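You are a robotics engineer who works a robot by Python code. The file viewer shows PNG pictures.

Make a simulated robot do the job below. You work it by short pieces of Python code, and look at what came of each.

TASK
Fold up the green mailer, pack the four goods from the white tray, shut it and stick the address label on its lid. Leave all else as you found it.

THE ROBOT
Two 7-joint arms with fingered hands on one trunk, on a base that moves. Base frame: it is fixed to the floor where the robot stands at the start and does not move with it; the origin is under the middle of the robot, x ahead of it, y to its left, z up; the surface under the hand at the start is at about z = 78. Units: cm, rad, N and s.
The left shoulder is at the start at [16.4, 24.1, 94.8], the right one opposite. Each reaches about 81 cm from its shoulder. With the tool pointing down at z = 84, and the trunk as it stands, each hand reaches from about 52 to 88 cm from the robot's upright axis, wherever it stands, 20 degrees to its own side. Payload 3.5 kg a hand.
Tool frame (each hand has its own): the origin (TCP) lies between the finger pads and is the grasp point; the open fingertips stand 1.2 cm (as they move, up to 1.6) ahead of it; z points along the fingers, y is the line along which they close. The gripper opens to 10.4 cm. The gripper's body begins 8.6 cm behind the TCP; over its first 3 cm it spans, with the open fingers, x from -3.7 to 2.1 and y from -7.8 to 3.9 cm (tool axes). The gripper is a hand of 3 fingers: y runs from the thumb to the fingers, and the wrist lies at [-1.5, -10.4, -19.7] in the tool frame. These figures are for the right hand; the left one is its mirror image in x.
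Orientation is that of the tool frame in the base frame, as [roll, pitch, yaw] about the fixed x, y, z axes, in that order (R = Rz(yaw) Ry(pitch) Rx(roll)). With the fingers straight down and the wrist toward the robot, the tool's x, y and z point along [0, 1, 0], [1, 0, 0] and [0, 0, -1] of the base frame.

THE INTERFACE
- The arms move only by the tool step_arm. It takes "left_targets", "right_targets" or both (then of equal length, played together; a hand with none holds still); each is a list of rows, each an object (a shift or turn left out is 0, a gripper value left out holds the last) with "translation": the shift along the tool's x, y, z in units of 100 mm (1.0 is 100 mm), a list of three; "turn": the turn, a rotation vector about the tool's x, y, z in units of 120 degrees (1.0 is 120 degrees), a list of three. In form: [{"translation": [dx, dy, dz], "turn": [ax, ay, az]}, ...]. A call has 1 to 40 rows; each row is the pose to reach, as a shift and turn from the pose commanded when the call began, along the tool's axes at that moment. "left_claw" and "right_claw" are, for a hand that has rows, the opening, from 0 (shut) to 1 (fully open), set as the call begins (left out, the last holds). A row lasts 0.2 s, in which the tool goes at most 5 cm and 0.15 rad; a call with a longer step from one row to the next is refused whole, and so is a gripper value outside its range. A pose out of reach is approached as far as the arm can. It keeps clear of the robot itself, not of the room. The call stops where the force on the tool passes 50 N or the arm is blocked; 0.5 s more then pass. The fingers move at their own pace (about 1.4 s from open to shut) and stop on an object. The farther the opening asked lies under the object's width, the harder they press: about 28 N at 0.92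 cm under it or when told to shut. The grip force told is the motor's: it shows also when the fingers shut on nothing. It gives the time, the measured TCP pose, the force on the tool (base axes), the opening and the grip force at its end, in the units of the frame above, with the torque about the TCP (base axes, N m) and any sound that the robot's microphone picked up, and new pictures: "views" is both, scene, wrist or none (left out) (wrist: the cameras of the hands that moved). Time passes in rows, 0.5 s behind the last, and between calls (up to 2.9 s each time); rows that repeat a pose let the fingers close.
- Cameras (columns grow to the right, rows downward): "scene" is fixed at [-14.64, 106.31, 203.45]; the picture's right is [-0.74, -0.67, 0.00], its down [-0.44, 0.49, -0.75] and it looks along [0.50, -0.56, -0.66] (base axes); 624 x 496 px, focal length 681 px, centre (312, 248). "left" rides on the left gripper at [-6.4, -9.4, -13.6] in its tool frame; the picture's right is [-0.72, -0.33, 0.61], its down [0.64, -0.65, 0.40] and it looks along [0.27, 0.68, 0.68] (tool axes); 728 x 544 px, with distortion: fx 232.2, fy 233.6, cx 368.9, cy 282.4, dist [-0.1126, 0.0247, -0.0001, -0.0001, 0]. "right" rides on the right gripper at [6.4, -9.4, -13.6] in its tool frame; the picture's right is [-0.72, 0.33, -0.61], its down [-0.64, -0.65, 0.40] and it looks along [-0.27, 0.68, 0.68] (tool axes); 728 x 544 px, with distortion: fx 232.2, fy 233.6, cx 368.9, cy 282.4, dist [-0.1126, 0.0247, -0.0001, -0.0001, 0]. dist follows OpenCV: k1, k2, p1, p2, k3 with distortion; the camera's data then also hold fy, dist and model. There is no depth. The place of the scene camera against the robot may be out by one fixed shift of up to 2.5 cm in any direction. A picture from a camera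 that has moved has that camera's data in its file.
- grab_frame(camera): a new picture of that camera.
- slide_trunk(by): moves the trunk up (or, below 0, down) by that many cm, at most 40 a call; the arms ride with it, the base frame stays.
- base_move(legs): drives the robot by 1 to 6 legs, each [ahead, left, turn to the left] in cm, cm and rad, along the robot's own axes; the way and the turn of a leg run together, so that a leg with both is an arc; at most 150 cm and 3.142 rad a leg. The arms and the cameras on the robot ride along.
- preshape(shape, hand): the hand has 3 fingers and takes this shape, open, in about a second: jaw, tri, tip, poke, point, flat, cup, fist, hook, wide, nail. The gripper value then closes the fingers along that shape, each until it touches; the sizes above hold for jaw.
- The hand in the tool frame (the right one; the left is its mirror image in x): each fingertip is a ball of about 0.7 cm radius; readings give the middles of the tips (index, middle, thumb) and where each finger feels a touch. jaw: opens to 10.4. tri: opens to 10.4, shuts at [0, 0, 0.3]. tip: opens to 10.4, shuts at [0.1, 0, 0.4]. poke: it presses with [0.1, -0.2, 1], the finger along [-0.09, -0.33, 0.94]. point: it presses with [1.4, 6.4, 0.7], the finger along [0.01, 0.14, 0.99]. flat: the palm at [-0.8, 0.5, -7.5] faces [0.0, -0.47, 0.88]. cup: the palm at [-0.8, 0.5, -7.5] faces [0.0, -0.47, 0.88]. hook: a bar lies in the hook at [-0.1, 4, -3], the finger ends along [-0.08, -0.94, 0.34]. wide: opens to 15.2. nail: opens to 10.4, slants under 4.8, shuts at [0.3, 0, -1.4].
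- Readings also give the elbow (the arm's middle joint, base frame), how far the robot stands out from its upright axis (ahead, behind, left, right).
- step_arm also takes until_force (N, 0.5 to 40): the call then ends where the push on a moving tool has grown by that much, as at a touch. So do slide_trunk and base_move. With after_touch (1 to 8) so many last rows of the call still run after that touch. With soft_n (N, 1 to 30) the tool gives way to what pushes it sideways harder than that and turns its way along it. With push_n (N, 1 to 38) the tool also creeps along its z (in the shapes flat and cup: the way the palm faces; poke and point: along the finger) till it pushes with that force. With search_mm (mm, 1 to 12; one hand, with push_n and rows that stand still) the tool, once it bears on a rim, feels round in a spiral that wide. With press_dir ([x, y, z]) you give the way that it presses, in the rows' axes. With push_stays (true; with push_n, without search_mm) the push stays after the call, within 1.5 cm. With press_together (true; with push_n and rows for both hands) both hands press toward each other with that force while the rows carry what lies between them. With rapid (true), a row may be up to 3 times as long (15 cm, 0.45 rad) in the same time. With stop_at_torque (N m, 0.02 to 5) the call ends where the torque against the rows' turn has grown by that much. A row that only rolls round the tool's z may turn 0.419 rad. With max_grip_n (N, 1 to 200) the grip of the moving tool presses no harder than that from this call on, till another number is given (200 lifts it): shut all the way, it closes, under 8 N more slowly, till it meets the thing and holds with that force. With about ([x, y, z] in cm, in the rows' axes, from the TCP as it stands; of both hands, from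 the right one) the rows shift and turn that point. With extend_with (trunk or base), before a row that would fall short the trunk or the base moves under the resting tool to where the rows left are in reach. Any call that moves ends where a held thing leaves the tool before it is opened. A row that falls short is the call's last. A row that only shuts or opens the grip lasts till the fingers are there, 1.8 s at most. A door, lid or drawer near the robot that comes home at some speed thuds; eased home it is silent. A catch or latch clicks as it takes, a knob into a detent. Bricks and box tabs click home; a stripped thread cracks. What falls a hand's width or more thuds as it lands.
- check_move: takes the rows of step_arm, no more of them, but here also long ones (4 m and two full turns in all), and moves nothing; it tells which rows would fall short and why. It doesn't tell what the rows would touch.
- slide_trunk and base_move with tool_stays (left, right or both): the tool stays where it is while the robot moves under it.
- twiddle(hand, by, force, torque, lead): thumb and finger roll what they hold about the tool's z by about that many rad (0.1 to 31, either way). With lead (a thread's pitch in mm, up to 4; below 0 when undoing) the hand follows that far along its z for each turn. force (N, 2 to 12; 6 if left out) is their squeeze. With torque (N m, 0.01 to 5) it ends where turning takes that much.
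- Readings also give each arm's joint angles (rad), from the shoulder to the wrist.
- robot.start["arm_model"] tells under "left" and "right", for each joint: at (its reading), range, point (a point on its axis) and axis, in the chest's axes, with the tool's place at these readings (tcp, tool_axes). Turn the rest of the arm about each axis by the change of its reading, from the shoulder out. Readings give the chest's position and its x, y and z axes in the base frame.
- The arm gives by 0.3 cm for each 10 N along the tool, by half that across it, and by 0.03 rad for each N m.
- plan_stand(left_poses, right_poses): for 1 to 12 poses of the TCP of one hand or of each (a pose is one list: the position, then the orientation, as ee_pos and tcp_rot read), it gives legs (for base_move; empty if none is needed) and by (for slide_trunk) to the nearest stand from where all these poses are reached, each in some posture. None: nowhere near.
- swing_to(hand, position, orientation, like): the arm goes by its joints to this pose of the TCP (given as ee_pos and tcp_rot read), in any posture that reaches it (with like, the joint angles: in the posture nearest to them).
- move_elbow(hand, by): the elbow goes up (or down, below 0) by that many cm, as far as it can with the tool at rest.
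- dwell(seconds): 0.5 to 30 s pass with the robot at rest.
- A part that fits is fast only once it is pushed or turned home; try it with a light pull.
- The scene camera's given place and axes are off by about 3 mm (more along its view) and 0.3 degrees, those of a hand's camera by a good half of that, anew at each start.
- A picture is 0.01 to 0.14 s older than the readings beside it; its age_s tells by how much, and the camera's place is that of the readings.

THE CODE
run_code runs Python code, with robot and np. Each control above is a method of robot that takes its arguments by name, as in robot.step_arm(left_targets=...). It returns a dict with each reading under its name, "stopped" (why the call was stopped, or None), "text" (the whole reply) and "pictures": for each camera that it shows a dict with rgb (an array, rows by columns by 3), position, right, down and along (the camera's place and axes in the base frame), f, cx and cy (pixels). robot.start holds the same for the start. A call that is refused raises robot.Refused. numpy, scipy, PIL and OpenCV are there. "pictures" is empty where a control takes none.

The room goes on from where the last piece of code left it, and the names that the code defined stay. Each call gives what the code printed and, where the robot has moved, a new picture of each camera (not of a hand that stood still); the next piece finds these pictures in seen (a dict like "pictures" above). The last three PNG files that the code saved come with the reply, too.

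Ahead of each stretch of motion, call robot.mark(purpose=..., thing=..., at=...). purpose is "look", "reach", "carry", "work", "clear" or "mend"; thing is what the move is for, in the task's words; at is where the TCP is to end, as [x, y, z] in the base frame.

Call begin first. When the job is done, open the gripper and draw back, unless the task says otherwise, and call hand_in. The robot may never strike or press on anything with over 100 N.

Request:
begin()

```text
The code runs in /workdir/runs/start0.
t: 0.0
left_ee_pos: [41.29, 35.64, 106.02]
left_tcp_rot: [3.141, 0.0, 1.571]
left_wrist_force: [-1.3, -0.4, 1.0]
left_ft_torque: [0.01, -0.02, 0.02]
left_opening: 10.36
left_grasp_force: 0.0
left_shape: jaw
left_fingertips: [[-0.58, 5.8, 0.32], [1.07, 5.95, 0.4], [0.02, -5.91, 0.17]]
left_joint angles: [2.897, 1.297, -1.306, 1.984, 1.868, -2.011, 0.766]
left_elbow: [22.62, 52.33, 103.75]
right_ee_pos: [47.26, 2.37, 98.89]
right_tcp_rot: [3.141, -0.001, 1.571]
right_wrist_force: [0.0, -0.8, 0.2]
right_ft_torque: [0.01, -0.01, -0.02]
right_opening: 10.38
right_grasp_force: 0.1
right_shape: jaw
right_fingertips: [[0.56, 5.77, 0.33], [-1.17, 5.83, 0.4], [0.06, -5.91, 0.23]]
right_joint angles: [2.44, 0.106, -1.145, 1.826, -1.669, 2.007, -1.485]
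right_elbow: [43.12, -24.58, 108.86]
trunk travel left (down, up): [-5.0, 70.4]
robot x, y, heading: [-0.03, 0.09, 0.001]
stands out: [54.8, 24.0, 59.1, 31.2]
chest position: [14.61, 0.03, 95.45]
chest axes: [[0.9141, 0.0, -0.4054], [0.0, 1.0, 0.0], [0.4054, 0.0, 0.9141]]
at 0 s; pictures: scene, right, left
```

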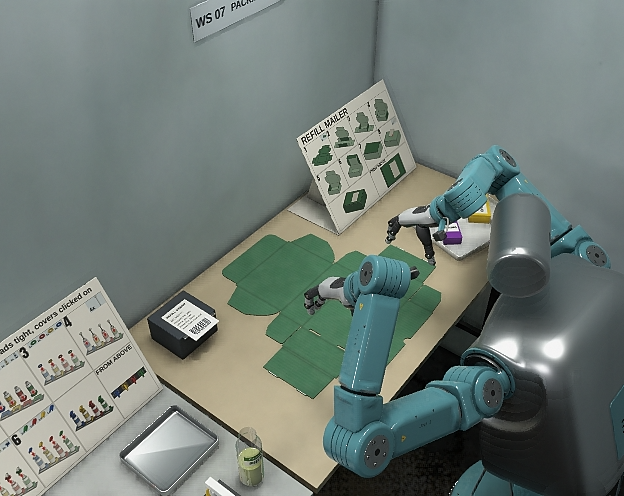

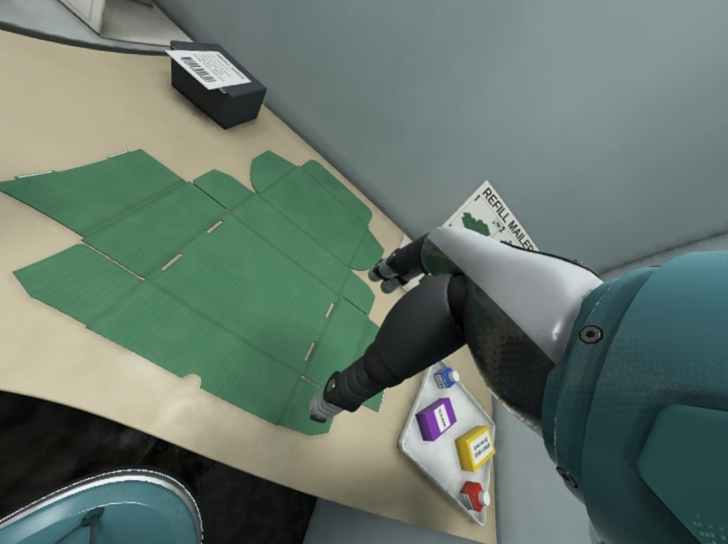

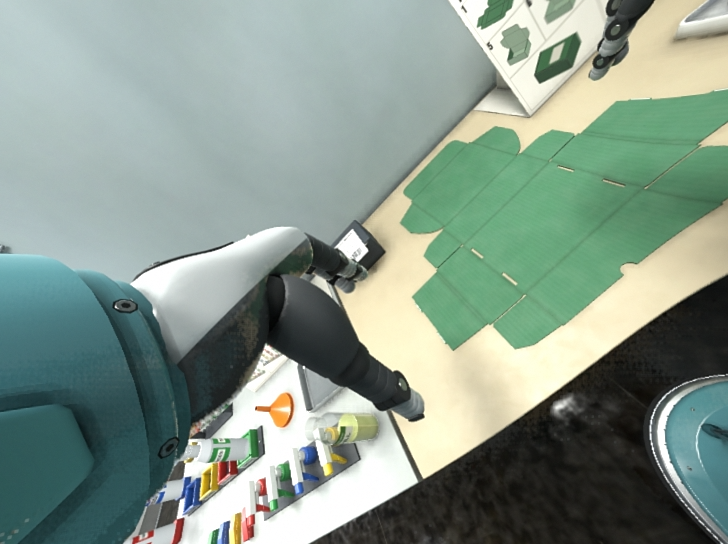

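```python
import numpy as np, cv2, json
from PIL import Image
print(robot.start.keys())
P=robot.start['pictures']
for k,v in P.items():
    print(k,{a:(b if a!='rgb' else b.shape) for a,b in v.items()})
print(json.dumps(robot.start['arm_model'],default=str))
def crop(img,x0,y0,x1,y1,s,name):
    im=Image.fromarray(np.asarray(img).astype(np.uint8)[y0:y1,x0:x1]).resize((int((x1-x0)*s),int((y1-y0)*s)),Image.LANCZOS); im.save(name)
crop(P['scene']['rgb'],285,70,435,240,6,'card.png')
crop(P['scene']['rgb'],130,190,510,420,3,'tbl.png')
```

```text
dict_keys(['stopped', 'text', 't', 'left_ee_pos', 'left_tcp_rot', 'left_wrist_force', 'left_ft_torque', 'left_opening', 'left_grasp_force', 'left_shape', 'left_fingertips', 'left_joint angles', 'left_elbow', 'right_ee_pos', 'right_tcp_rot', 'right_wrist_force', 'right_ft_torque', 'right_opening', 'right_grasp_force', 'right_shape', 'right_fingertips', 'right_joint angles', 'right_elbow', 'trunk travel left (down, up)', 'robot x, y, heading', 'stands out', 'chest position', 'chest axes', 'pictures', 'arm_model'])
scene {'position': array([-14.64, 106.31, 203.45]), 'right': array([-0.7433, -0.6689,  0.    ]), 'down': array([-0.4445,  0.494 , -0.7473]), 'along': array([ 0.4999, -0.5554, -0.6645]), 'f': 681.4, 'cx': 312.0, 'cy': 248.0, 'age_s': 0.098, 'rgb': (496, 624, 3)}
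right {'position': array([ 37.94,   8.77, 112.44]), 'right': array([ 0.3264, -0.7197,  0.6128]), 'down': array([-0.6528, -0.6405, -0.4045]), 'along': array([ 0.6836, -0.2679, -0.6789]), 'f': 232.2, 'cx': 368.9, 'cy': 282.4, 'fy': 233.6, 'dist': array([-1.126e-01,  2.470e-02, -1.000e-04, -1.000e-04,  0.000e+00]), 'model': 'radial', 'age_s': 0.117, 'rgb': (544, 728, 3)}
left {'position': array([ 31.77,  29.16, 119.56]), 'right': array([-0.3272, -0.7188, -0.6133]), 'down': array([-0.6532,  0.6411, -0.4029]), 'along': array([ 0.6829,  0.2688, -0.6793]), 'f': 232.2, 'cx': 368.9, 'cy': 282.4, 'fy': 233.6, 'dist': array([-1.126e-01,  2.470e-02, -1.000e-04, -1.000e-04,  0.000e+00]), 'model': 'radial', 'age_s': 0.095, 'rgb': (544, 728, 3)}
{"left": {"at": [2.89812, 1.29591, -1.30603, 1.98444, 1.8668, -2.0101, 0.76533], "range": [[-1.15192, 2.96706], [-0.40143, 2.56563], [-2.56563, 2.56563], [0.03491, 2.51327], [-2.86234, 2.86234], [-2.00713, 2.00713], [-3.00197, 3.00197]], "point": [[2.0, 17.35, 0.0], [2.0, 24.05, 0.0], [2.59, 32.76, 2.38], [3.89, 52.33, 10.71], [3.55, 48.97, 19.45], [2.53, 37.11, 34.16], [7.33, 37.11, 31.49]], "axis": [[0.0, -1.0, 0.0], [-0.9705, 0.0, 0.2411], [-0.0654, -0.9625, -0.2634], [0.9974, -0.071, 0.0118], [0.0538, 0.6267, -0.7774], [-0.3367, -0.7216, -0.605], [-0.8737, -0.0002, 0.4864]], "slides": [false, false, false, false, false, false, false], "tcp": [20.07, 35.6, 20.36], "tool_axes": [[-0.0005, 1.0, -0.0005], [0.9143, 0.0006, 0.4051], [0.4051, -0.0003, -0.9143]]}, "right": {"at": [2.43927, 0.10629, -1.14529, 1.82561, -1.66871, 2.00678, -1.48562], "range": [[-1.15192, 2.96706], [-0.40143, 2.56563], [-2.56563, 2.56563], [0.03491, 2.51327], [-2.86234, 2.86234], [-2.00713, 2.00713], [-3.00197, 3.00197]], "point": [[2.0, -17.35, 0.0], [2.0, -24.05, 0.0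], [7.81, -25.01, 6.87], [20.65, -24.65, 23.87], [18.63, -16.24, 27.46], [10.93, 0.85, 30.07], [15.74, 0.85, 27.4]], "axis": [[0.0, -1.0, 0.0], [0.7634, 0.0, -0.6459], [0.6423, -0.1062, 0.7591], [-0.7236, -0.4104, 0.5549], [-0.4064, 0.9032, 0.138], [-0.4844, -0.0849, -0.8707], [0.8739, 0.0, -0.4861]], "slides": [false, false, false, false, false, false, false], "tcp": [28.48, 2.36, 16.27], "tool_axes": [[0.0001, 1.0, 0.0001], [0.9142, -0.0001, 0.4054], [0.4054, 0.0001, -0.9142]]}}
at 0 s; pictures: card.png, tbl.png
```

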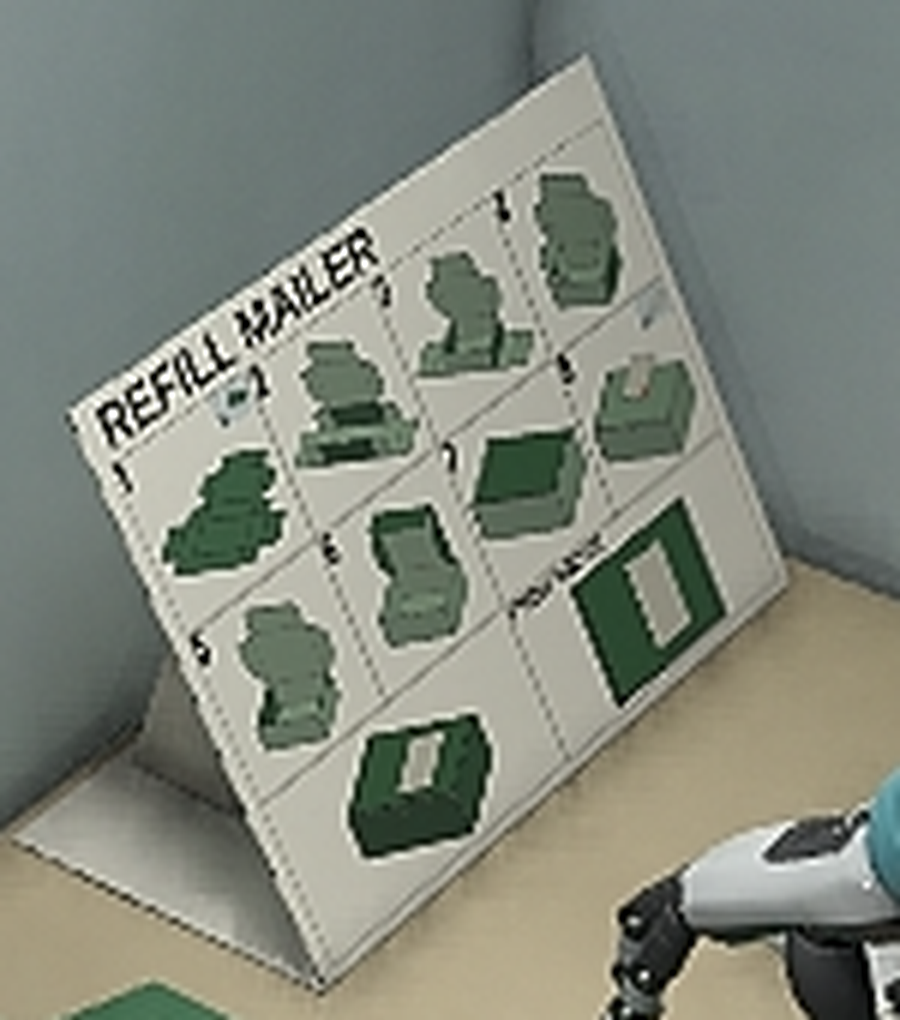

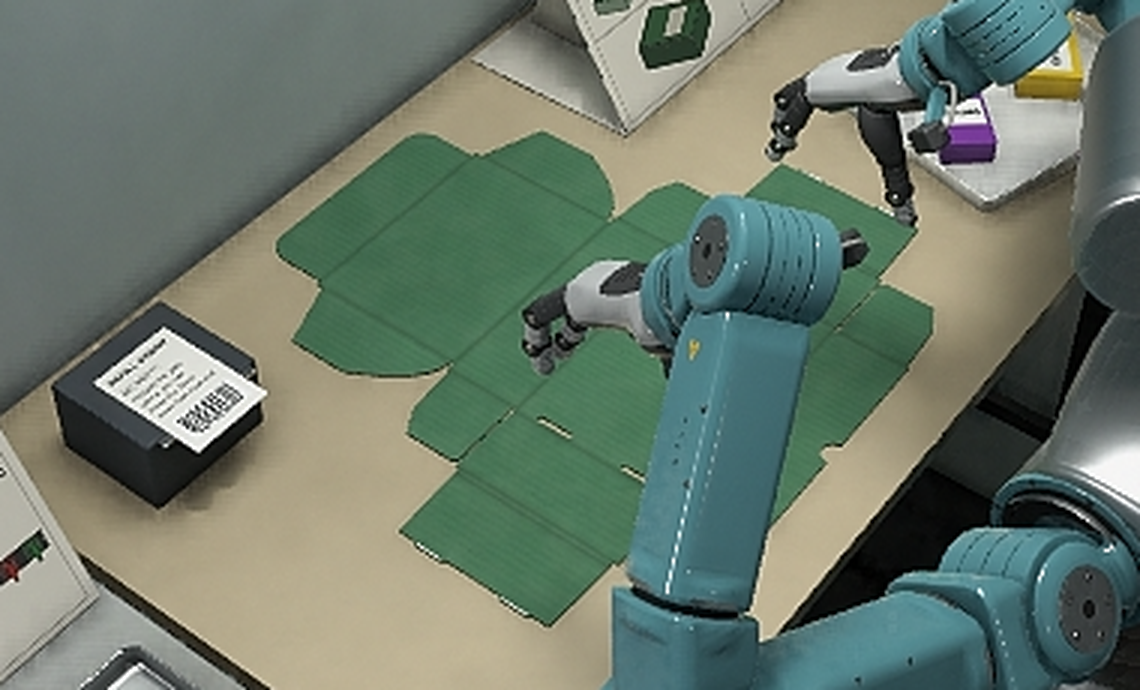

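```python
def proj(cam,pts):
    pts=np.asarray(pts,float); d=pts-cam['position']
    X=d@cam['right'];Y=d@cam['down'];Z=d@cam['along']
    x=X/Z;y=Y/Z
    if 'dist' in cam:
        k1,k2,p1,p2,k3=cam['dist']; r2=x*x+y*y; f=1+k1*r2+k2*r2**2+k3*r2**3
        x,y=x*f+2*p1*x*y+p2*(r2+2*x*x), y*f+p1*(r2+2*y*y)+2*p2*x*y
    u=cam['f']*x+cam['cx']; v=cam.get('fy',cam['f'])*y+cam['cy']
    u=np.where(Z>0,u,-1e4)
    return np.stack([u,v],-1)
def ray(cam,u,v):
    if 'dist' in cam:
        K=np.array([[cam['f'],0,cam['cx']],[0,cam['fy'],cam['cy']],[0,0,1]])
        xd=(u-cam['cx'])/cam['f'];yd=(v-cam['cy'])/cam['fy']; k1,k2=cam['dist'][:2]
        x,y=xd,yd
        for i in range(200):
            r2=x*x+y*y;f=1+k1*r2+k2*r2*r2; x=xd/f;y=yd/f
    else:
        x=(u-cam['cx'])/cam['f'];y=(v-cam['cy'])/cam['f']
    d=cam['right']*x+cam['down']*y+cam['along']; return d/np.linalg.norm(d)
def onz(cam,u,v,z):
    d=ray(cam,u,v);return cam['position']+d*(z-cam['position'][2])/d[2]
def tri(obs):
    A=np.zeros((3,3));b=np.zeros(3)
    for cam,u,v in obs:
        d=ray(cam,u,v);M=np.eye(3)-np.outer(d,d);A+=M;b+=M@cam['position']
    p=np.linalg.solve(A,b)
    return p,[float(np.linalg.norm(np.cross(p-c['position'],ray(c,u,v)))) for c,u,v in obs]
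def ortho(cam,z,xr,yr,s,name=None,grid=5):
    xs=np.arange(xr[1],xr[0],-1/s); ys=np.arange(yr[1],yr[0],-1/s)
    X,Y=np.meshgrid(xs,ys,indexing='ij')
    uv=proj(cam,np.stack([X,Y,np.full_like(X,z)],-1)).astype(np.float32)
    im=cv2.remap(np.asarray(cam['rgb']).astype(np.uint8),uv[...,0],uv[...,1],cv2.INTER_CUBIC)
    im=im.copy()
    if grid:
        ov=im.copy()
        for x in np.arange(np.ceil(xr[0]/grid)*grid,xr[1],grid):
            r=int(round((xr[1]-x)*s));cv2.line(ov,(0,r),(im.shape[1],r),(255,255,0),1);cv2.putText(im,'%g'%x,(2,r-2),0,0.4,(255,0,0),1);cv2.putText(ov,'%g'%x,(2,r-2),0,0.4,(255,0,0),1)
        for y in np.arange(np.ceil(yr[0]/grid)*grid,yr[1],grid):
            c=int(round((yr[1]-y)*s));cv2.line(ov,(c,0),(c,im.shape[0]),(255,255,0),1);cv2.putText(im,'%g'%y,(c+2,12),0,0.4,(255,0,0),1);cv2.putText(ov,'%g'%y,(c+2,12),0,0.4,(255,0,0),1)
        im=cv2.addWeighted(im,0.75,ov,0.25,0)
    if name: Image.fromarray(im).save(name)
    return im
for k in P: ortho(P[k],78,(20,100),(-55,55),11,'o_%s.png'%k)
```

```text
at 0 s; pictures: o_scene.png, o_right.png, o_left.png
```

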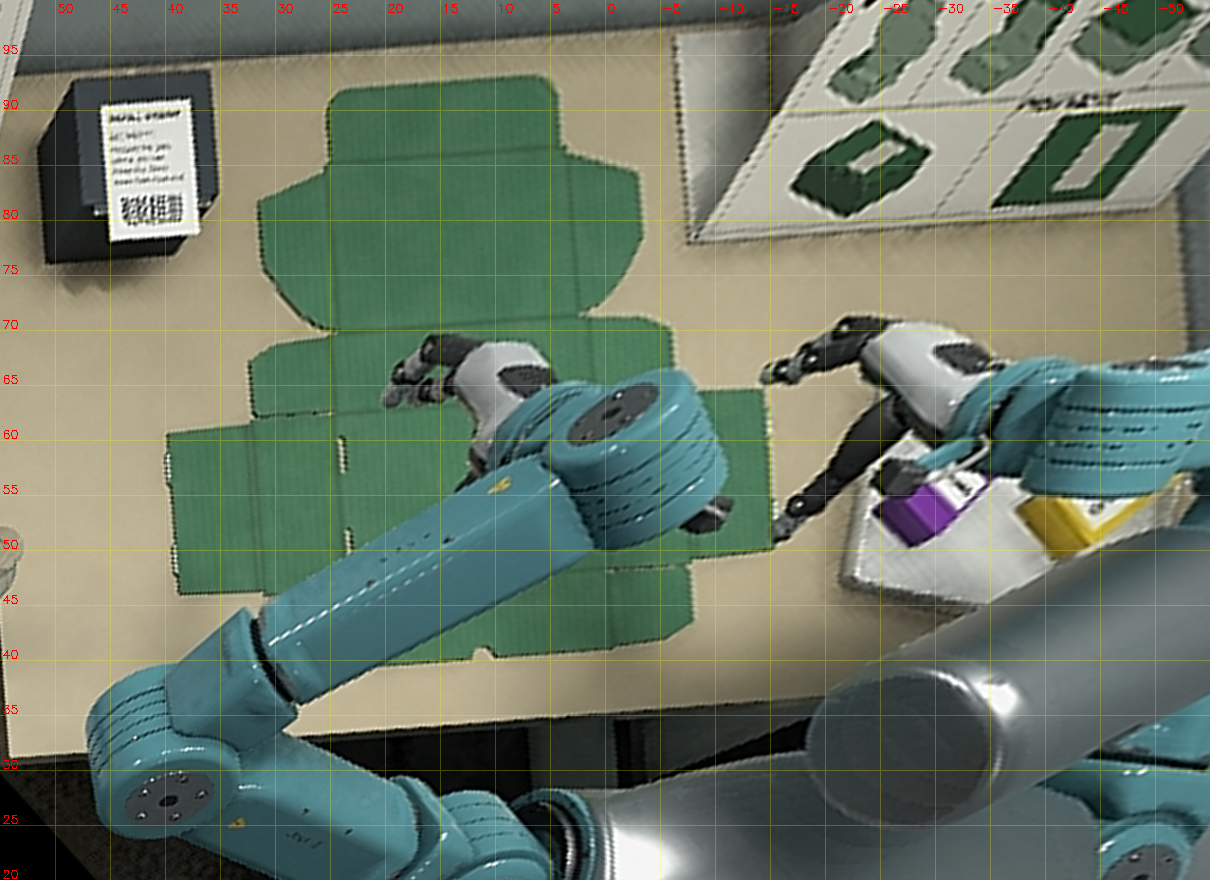

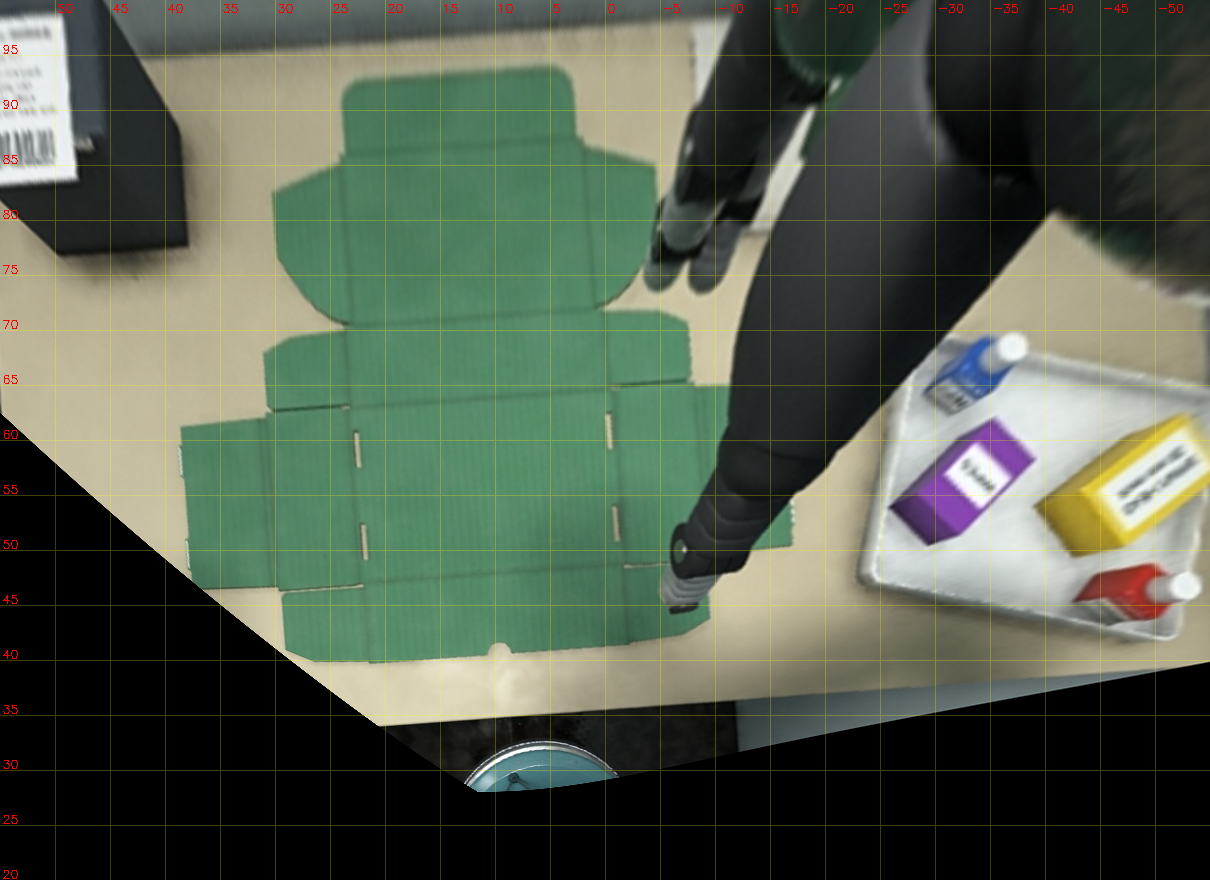

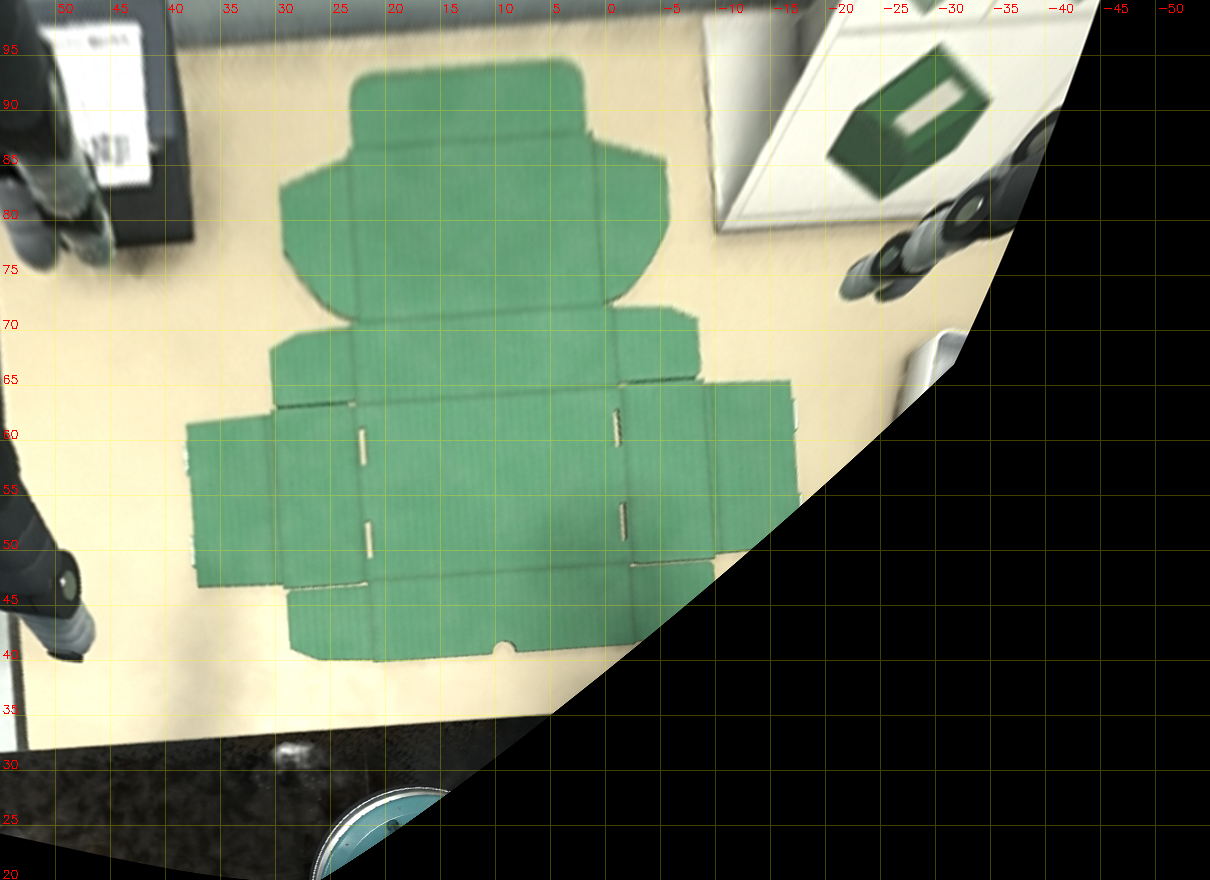

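```python
def avg(camn,n=6):
    fr=[robot.grab_frame(camera=camn) for i in range(n)]
    cs=[f['pictures'][camn] for f in fr]
    c=dict(cs[-1]); c['rgb']=np.clip(np.mean([x['rgb'].astype(float) for x in cs],0),0,255).astype(np.uint8)
    return c
A0={k:avg(k,8) for k in ['scene','left','right']}
ortho(A0['right'],78,(36,98),(-22,44),18,'o_r.png')
ortho(A0['left'],78,(36,98),(-22,44),18,'o_l.png')
crop(A0['scene']['rgb'],285,70,435,240,7,'card.png')
```

```text
at 0 s; pictures: o_r.png, o_l.png, card.png
```

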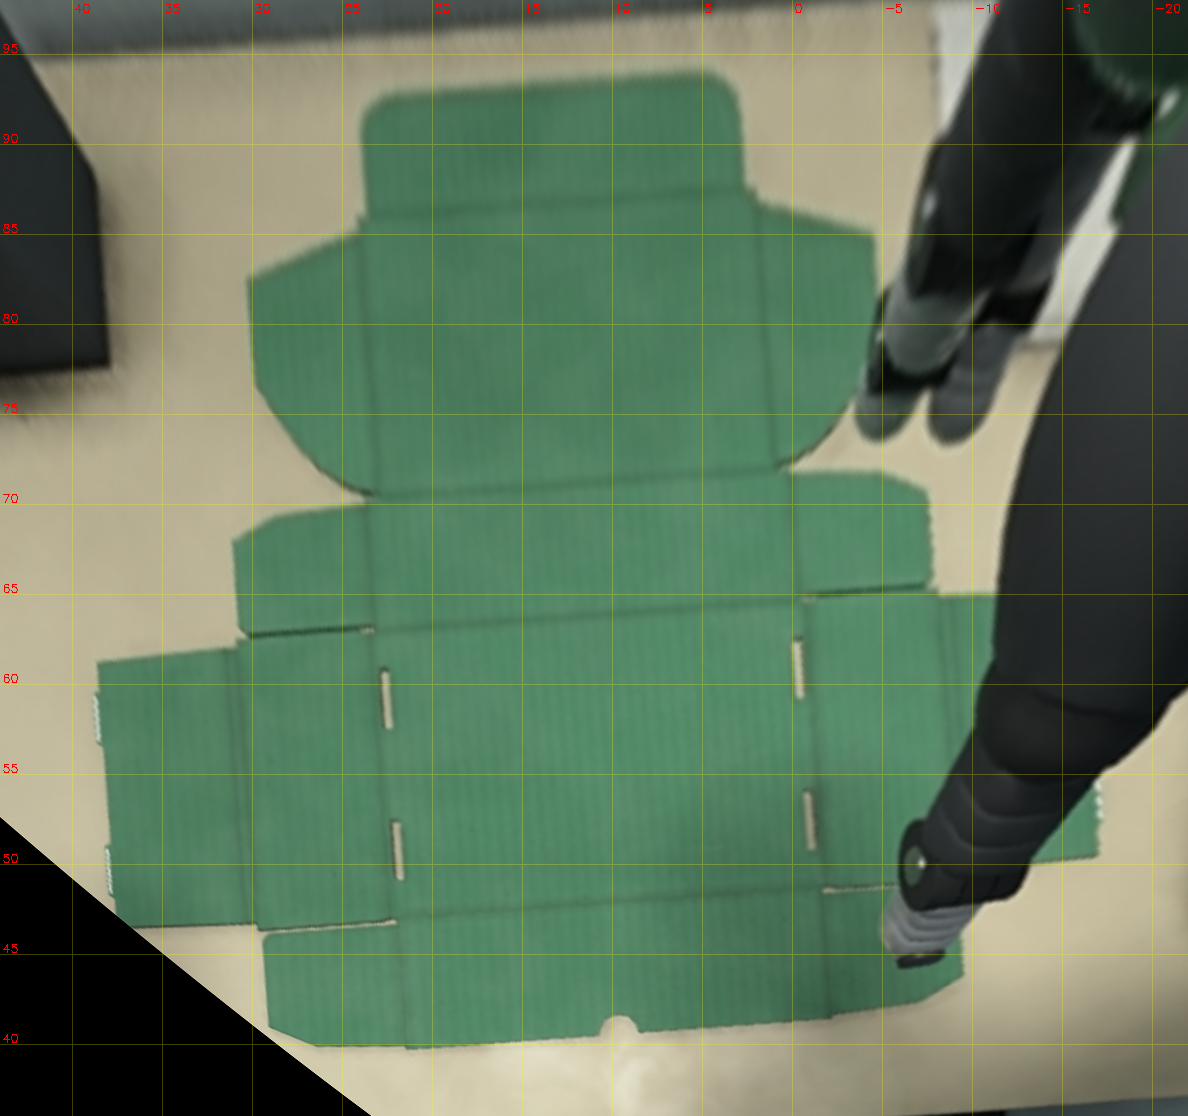

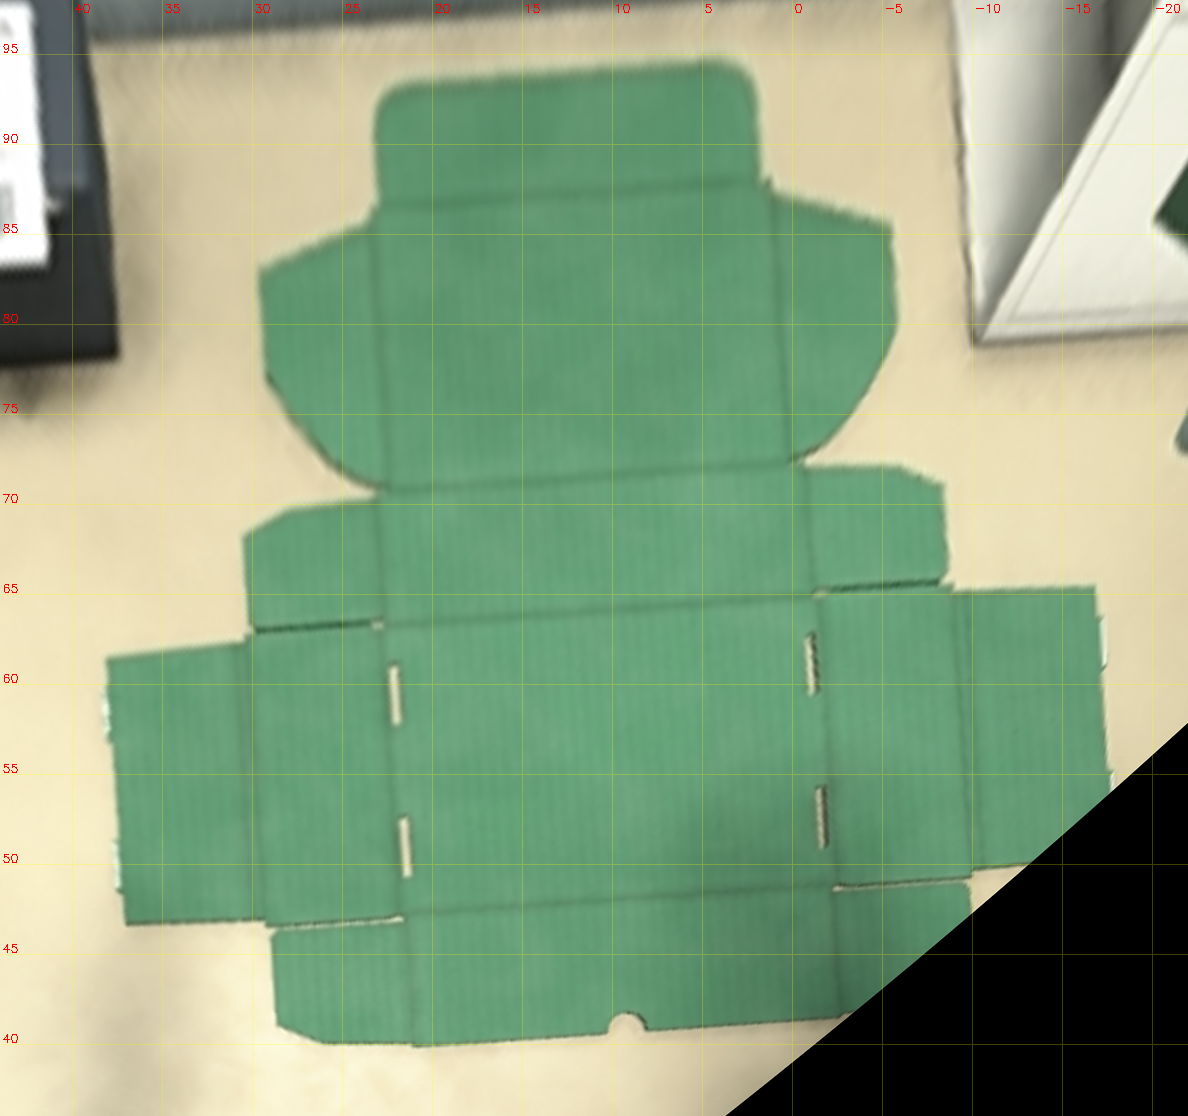

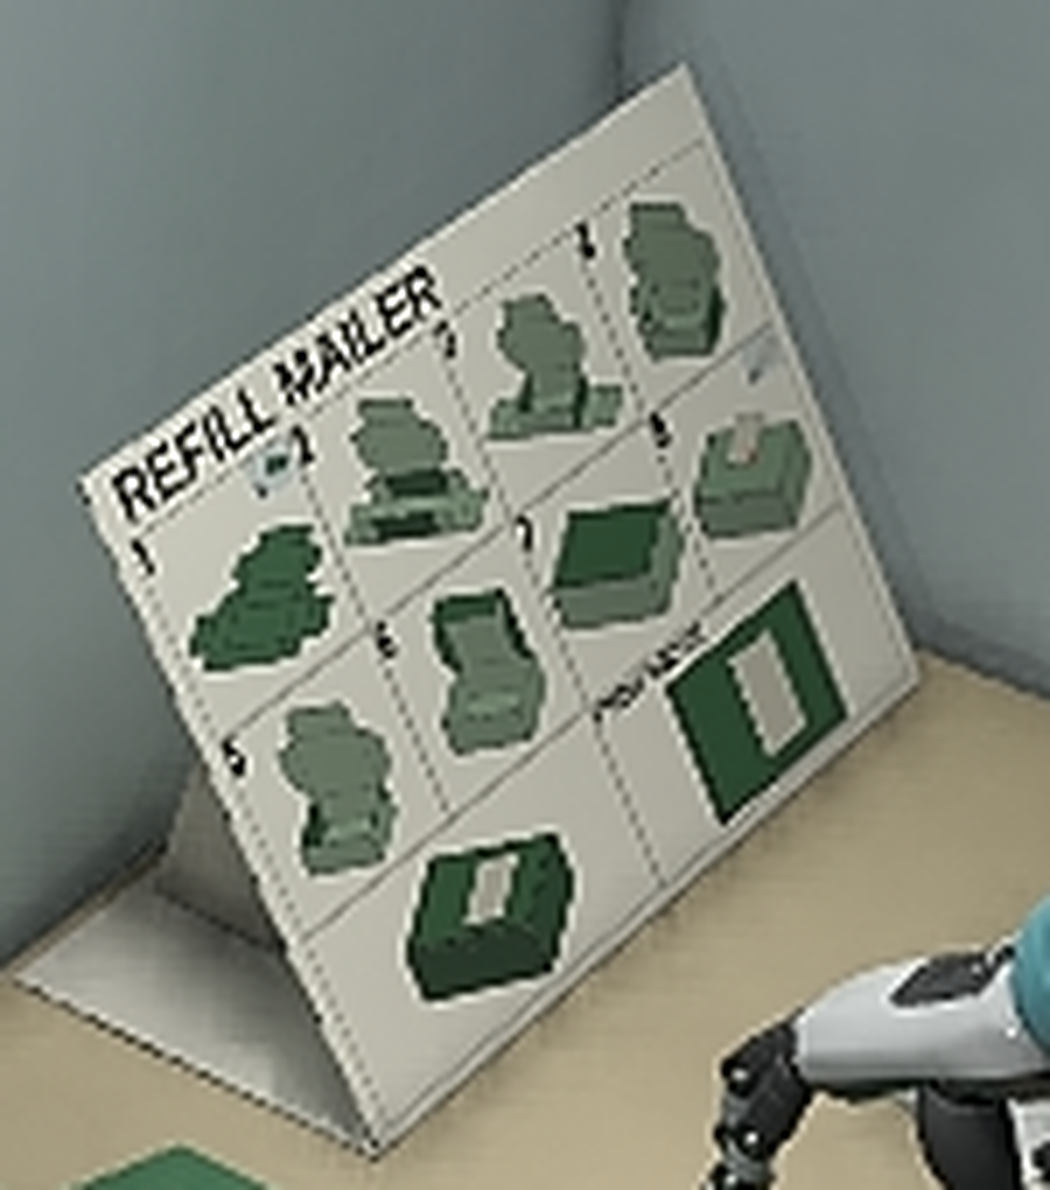

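```python
def o2uv(cam,c,r,z=78,x1=98,y1=44,s=18):
    return proj(cam,[x1-r/s,y1-c/s,z])
F={'slotLBtop':((385,668),(394,664)),'slotLFbot':((400,880),(407,877)),'slotRBtop':((797,640),(810,633)),'slotRFbot':((812,850),(824,848)),
'notch':((619,1015),(627,1012)),'innerLB':((97,662),(106,659)),'innerLF':((117,927),(125,925)),'dustL':((247,279),(259,269)),'dustR':((874,233),(891,222)),'frontL':((407,1049),(414,1046)),
'earBL':((232,541),(243,537)),'earBR':((926,491),(943,484)),'earFL':((270,1027),(278,1025)),'lidL':((361,215),(372,207)),'lidR':((755,187),(771,178)),'hingeL':((374,495),(384,488)),'hingeR':((778,467),(790,461)),
'dispenser':((109,366),(119,356))}
for k,(a,b) in F.items():
    ua=o2uv(A0['right'],*a);ub=o2uv(A0['left'],*b)
    p,e=tri([(A0['right'],*ua),(A0['left'],*ub)])
    print(k,np.round(p,2),np.round(e,2))
crop(A0['right']['rgb'],0,120,400,450,3.5,'a.png')
crop(A0['left']['rgb'],380,80,728,370,3.5,'b.png')
crop(A0['right']['rgb'],380,340,520,540,6,'c.png')
```

```text
slotLBtop [60.37 22.27 78.92] [0.08 0.08]
slotLFbot [48.92 21.53 78.73] [0.05 0.05]
slotRBtop [61.6   0.09 79.43] [0.14 0.14]
slotRFbot [50.23 -0.69 79.46] [0. 0.]
notch [41.54  9.6  78.91] [0.03 0.03]
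innerLB [60.71 37.92 78.86] [0.06 0.06]
innerLF [46.34 36.92 78.73] [0.02 0.02]
dustL [81.23 29.61 79.23] [0.2 0.2]
dustR [83.32 -4.04 79.55] [0.22 0.22]
frontL [39.72 21.14 78.74] [0.04 0.04]
earBL [67.12 30.47 79.07] [0.09 0.09]
earBR [69.16 -6.61 79.86] [0.15 0.15]
earFL [40.89 28.57 78.76] [0.01 0.01]
lidL [84.81 23.52 79.09] [0.16 0.16]
lidR [85.76  2.31 79.51] [0.19 0.19]
hingeL [69.73 22.84 79.02] [0.15 0.15]
hingeR [71.01  1.05 79.24] [0.13 0.13]
dispenser [76.7  37.15 79.1 ] [0.2 0.2]
at 0 s; pictures: a.png, b.png, c.png
```

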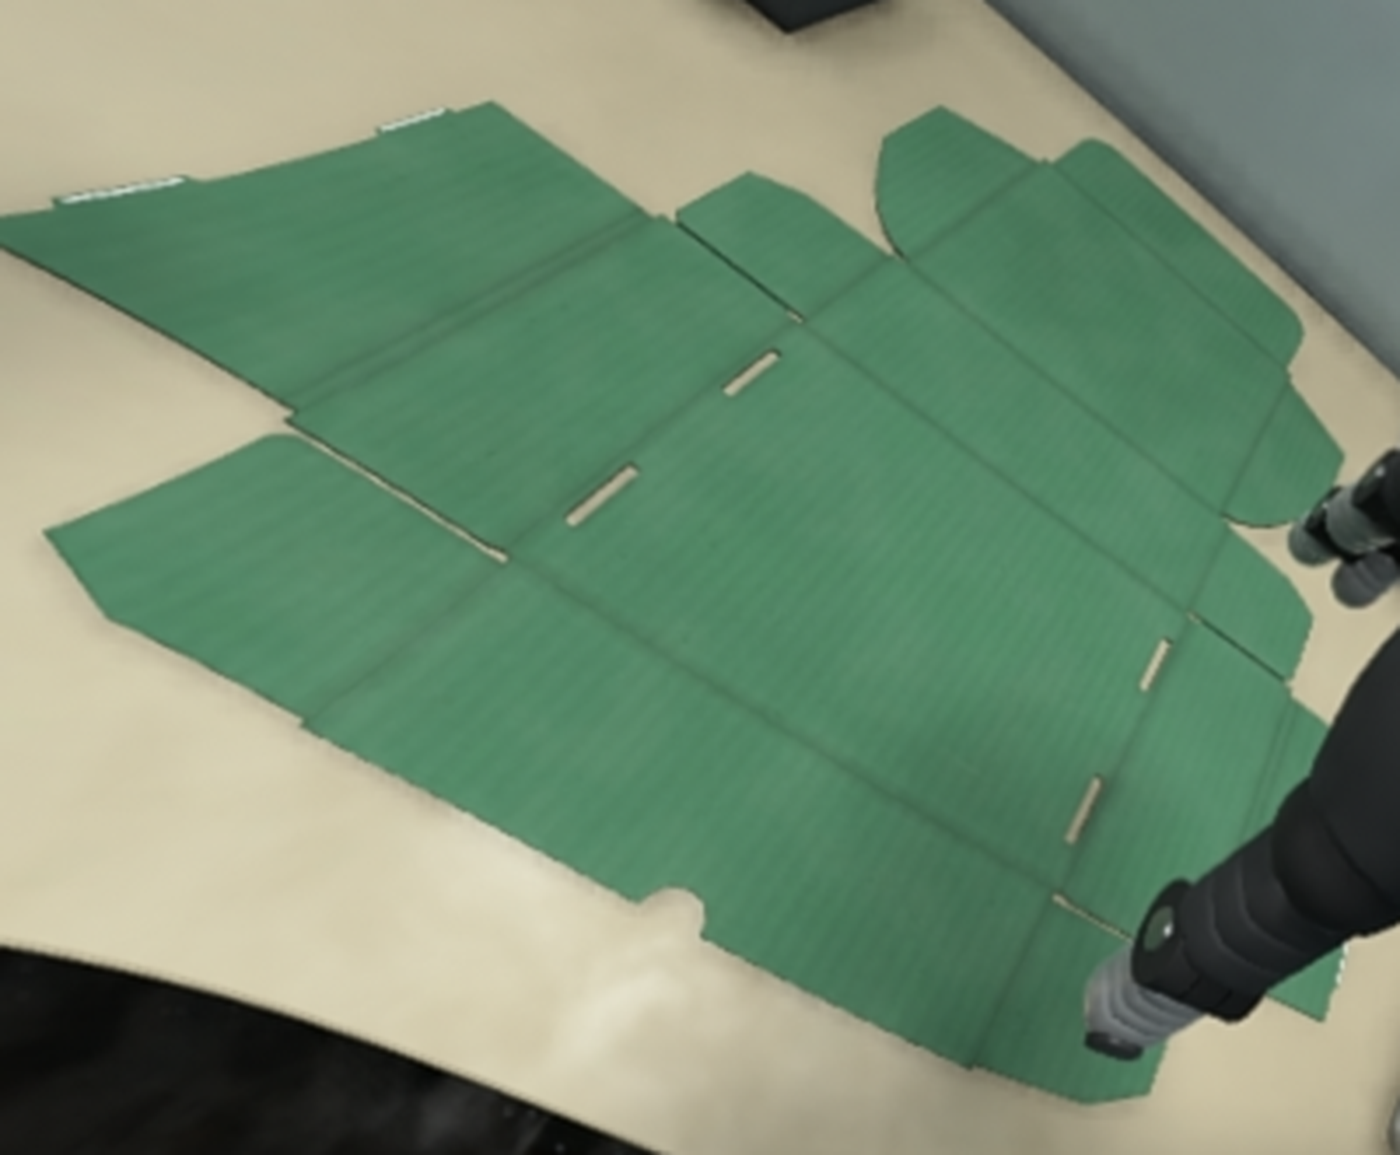

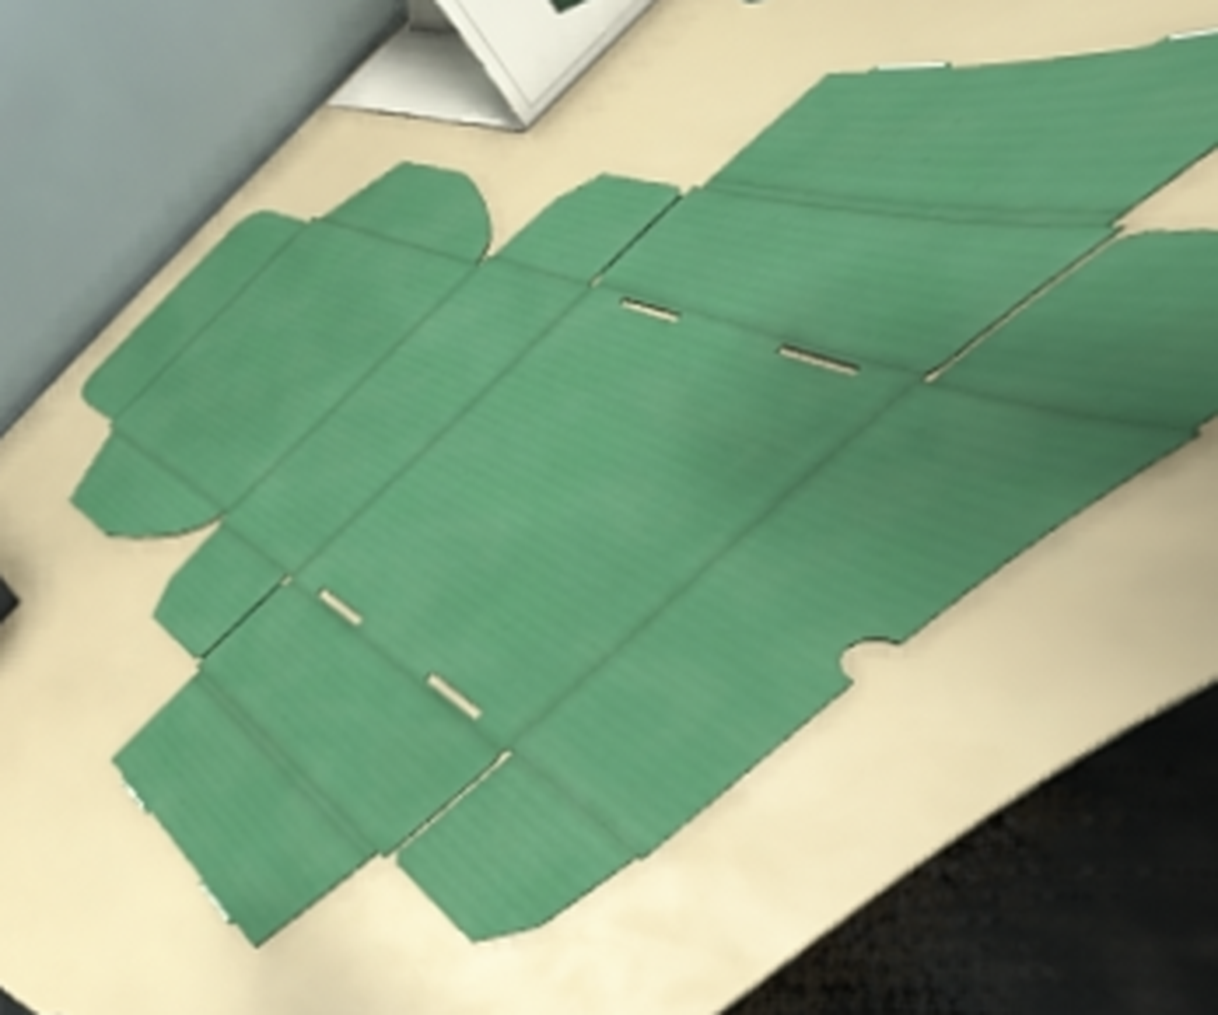

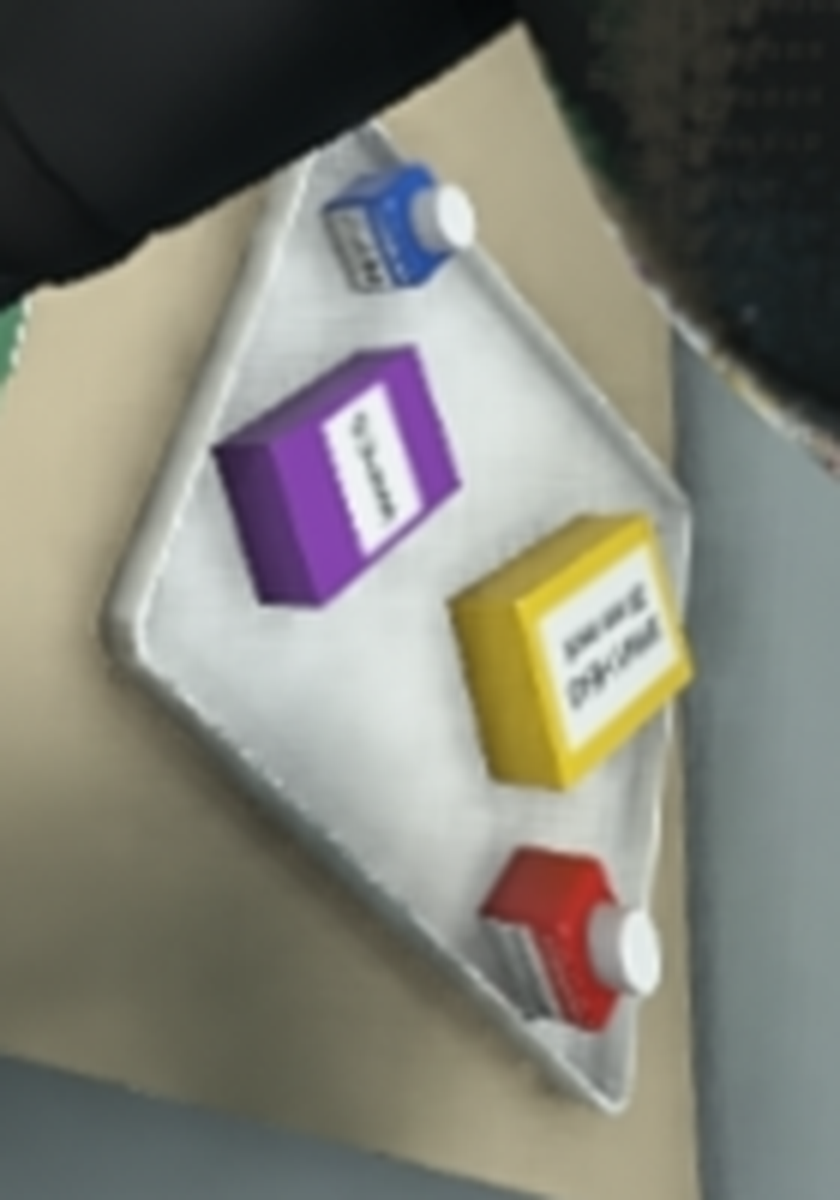

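```python
from scipy.spatial.transform import Rotation as Rot, Slerp
from scipy.optimize import least_squares
np.set_printoptions(precision=2,suppress=True,linewidth=160)
AM=robot.start['arm_model']
S=dict(robot.start)
def upd(r):
    for k,v in r.items():
        if k not in('pictures','text'): S[k]=v
    return r
def chest():
    return np.array(S['chest position']),np.array(S['chest axes']).T
def fk(h,q,ch=None,full=False):
    m=AM[h];R=np.eye(3);t=np.zeros(3);pts=[];axs=[]
    for i in range(7):
        a=np.array(m['axis'][i]);a=a/np.linalg.norm(a);p=np.array(m['point'][i])
        pts.append(R@p+t);axs.append(R@a)
        Ri=Rot.from_rotvec(a*(q[i]-m['at'][i])).as_matrix()
        t=t+R@(p-Ri@p);R=R@Ri
    cp,cR=ch if ch is not None else chest()
    p=cR@(R@np.array(m['tcp'])+t)+cp; Rt=cR@R@np.array(m['tool_axes']).T
    if full: return p,Rt,np.array(pts)@cR.T+cp,np.array(axs)@cR.T
    return p,Rt
def ik(h,p,R,q0,ch=None,it=80,center=0.05):
    rg=np.array(AM[h]['range']);q=np.clip(np.array(q0,float),rg[:,0],rg[:,1]);mid=rg.mean(1);half=(rg[:,1]-rg[:,0])/2
    for k in range(it):
        pp,RR,pts,axs=fk(h,q,ch,True)
        e=np.r_[(p-pp)/30,Rot.from_matrix(R@RR.T).as_rotvec()]
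        J=np.vstack([np.cross(axs,pp-pts).T/30,axs.T])
        Jp=J.T@np.linalg.inv(J@J.T+1e-3*np.eye(6))
        g=-center*((q-mid)/half)**5*3 if k<it-15 else np.zeros(7)
        dq=Jp@e+(np.eye(7)-np.linalg.pinv(J)@J)@g
        dq*=min(1,0.3/max(1e-9,np.abs(dq).max()));q=np.clip(q+dq,rg[:,0],rg[:,1])
    pp,RR=fk(h,q,ch)
    return q,np.linalg.norm(p-pp),np.linalg.norm(Rot.from_matrix(R@RR.T).as_rotvec()),np.min(np.minimum(q-rg[:,0],rg[:,1]-q))
def pose(h): return np.array(S[h+'_ee_pos'],float),Rot.from_euler('xyz',S[h+'_tcp_rot']).as_matrix()
def eul(R): return Rot.from_matrix(R).as_euler('xyz').tolist()
for h in('left','right'): print(fk(h,S[h+'_joint angles'])[0],pose(h)[0])
def Rz(d): return Rot.from_euler('z',d,degrees=True).as_matrix()
def Rx(d): return Rot.from_euler('x',d,degrees=True).as_matrix()
def Ry(d): return Rot.from_euler('y',d,degrees=True).as_matrix()
R0=np.array([[0,1,0],[1,0,0],[0,0,-1.]]).T
# yaw: heading of tool y; tilt>0: tool z leans toward tool +y (wrist goes lower)
def TR(yaw,tilt=0,roll=0): return Rz(yaw)@R0@Rx(-tilt)@Ry(roll)
print(TR(0,20))
Lp=[[55,33,80]+eul(TR(-86)),[55,16,82]+eul(TR(-86)),[55,20,93]+eul(TR(-86)),[78,26,80]+eul(TR(-86)),[55,8,80]+eul(TR(-86))]
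Rp=[[43,5,80]+eul(TR(4)),[50,5,86]+eul(TR(4)),[57,-14,80]+eul(TR(94)),[56,5,82]+eul(TR(94)),[50,-40,82]+eul(TR(30))]
r=robot.plan_stand(left_poses=Lp,right_poses=Rp);print(r['text'])
```

```text
[ 41.19  35.66 105.88] [ 41.29  35.64 106.02]
[47.23  2.4  98.8 ] [47.26  2.37 98.89]
[[ 0.    0.94  0.34]
 [ 1.    0.    0.  ]
 [ 0.    0.34 -0.94]]
legs: [[7.5, 22.5, 0.0], [0.0, 0.0, -0.524]]
by: 0.0
at 0 s; pictures: scene
```

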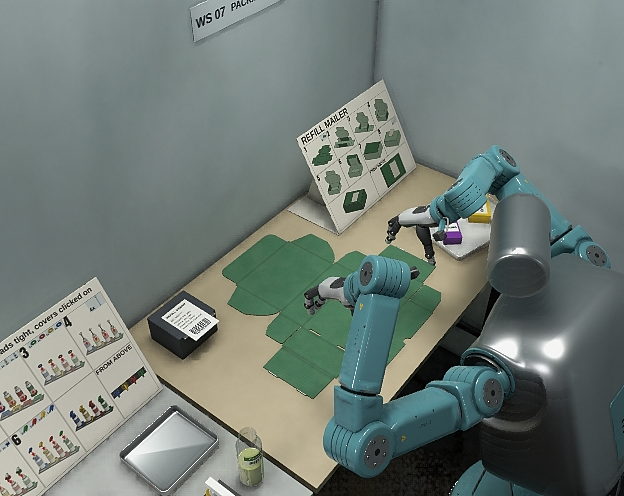

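```python
rng=np.random.default_rng(0)
def best_ik(h,p,R,ch=None,n=6):
    rg=np.array(AM[h]['range']);out=[]
    seeds=[S[h+'_joint angles'],[0.8,0.6,-0.5,1.2,0,0,0],[1.2,0.9,-1,1.4,0,-1 if h=='left' else 1,0],[1.2,0.9,-1,1.4,1.5 if h=='left' else -1.5,-1 if h=='left' else 1,0]]
    for s in seeds:
        q,ep,er,m=ik(h,np.array(p,float),R,s,ch,it=60)
        out.append((ep+30*er,m,q))
    ok=[o for o in out if o[0]<0.5]
    if ok: return max(ok,key=lambda o:o[1])
    return min(out,key=lambda o:o[0])
tests=[('left',[53,37,80],TR(-86)),('left',[55,16,82],TR(-86)),('left',[55,20,93],TR(-86)),('left',[78,26,80],TR(-86)),('left',[55,8,80],TR(-86,-15)),('left',[55,16,80],TR(-40)),('left',[70,20,92],TR(-40)),
('right',[43,5,80],TR(4)),('right',[50,5,86],TR(4)),('right',[57,-14,80],TR(94)),('right',[56,5,82],TR(94)),('right',[56,2,93],TR(94)),('right',[50,-40,82],TR(30)),('right',[50,5,100],TR(4))]
for nm,ch in [('now',chest()),('up10',(np.array([0,0,105.]),np.eye(3))),('up20',(np.array([0,0,115.]),np.eye(3))),('up20 fwd10',(np.array([10,8,115.]),np.eye(3))),('up30 fwd10',(np.array([10,8,125.]),np.eye(3))),('up20bow',(np.array([14.6,0,115.]),chest()[1]))]:
    print(nm,[ '%.1f/%.2f'%best_ik(h,p,R,ch)[:2] for h,p,R in tests])
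```

```text
now ['0.0/0.50', '0.0/0.69', '0.0/0.44', '6.0/0.11', '0.0/0.62', '0.0/0.33', '0.0/0.63', '0.0/0.32', '0.0/0.46', '0.0/0.72', '0.0/0.66', '0.0/0.53', '0.0/0.44', '0.0/0.30']
up10 ['0.0/0.52', '0.0/0.69', '0.0/0.65', '20.9/0.30', '0.0/0.60', '0.0/1.01', '3.6/0.30', '0.0/0.49', '0.0/0.48', '0.0/0.50', '1.3/0.01', '0.8/0.04', '0.0/0.98', '0.0/0.47']
up20 ['0.7/0.28', '0.0/0.78', '0.0/0.72', '22.0/0.30', '0.0/0.51', '0.0/1.02', '3.2/0.12', '0.0/0.45', '0.0/0.45', '1.1/0.05', '2.9/0.24', '0.2/0.16', '0.0/1.08', '0.0/0.48']
up20 fwd10 ['0.0/0.86', '0.0/1.00', '0.0/0.88', '11.3/0.41', '0.0/0.63', '0.0/0.68', '0.0/0.89', '0.0/0.33', '0.0/0.45', '0.0/0.94', '0.0/0.81', '0.0/0.82', '0.0/0.91', '0.0/0.41']
up30 fwd10 ['0.0/0.89', '0.0/0.90', '0.0/0.96', '14.6/0.43', '0.0/0.53', '0.0/0.92', '0.0/0.83', '0.0/0.48', '0.0/0.46', '0.0/0.92', '0.0/0.69', '0.0/0.89', '0.0/0.89', '0.0/0.41']
up20bow ['0.0/0.87', '0.0/0.75', '0.0/0.68', '7.5/0.14', '0.0/0.83', '0.0/0.45', '0.0/1.03', '0.0/0.29', '0.0/0.43', '0.0/0.95', '0.0/0.67', '0.0/0.77', '0.0/0.51', '0.0/0.50']
at 0 s; pictures: none, as the robot has not moved
```

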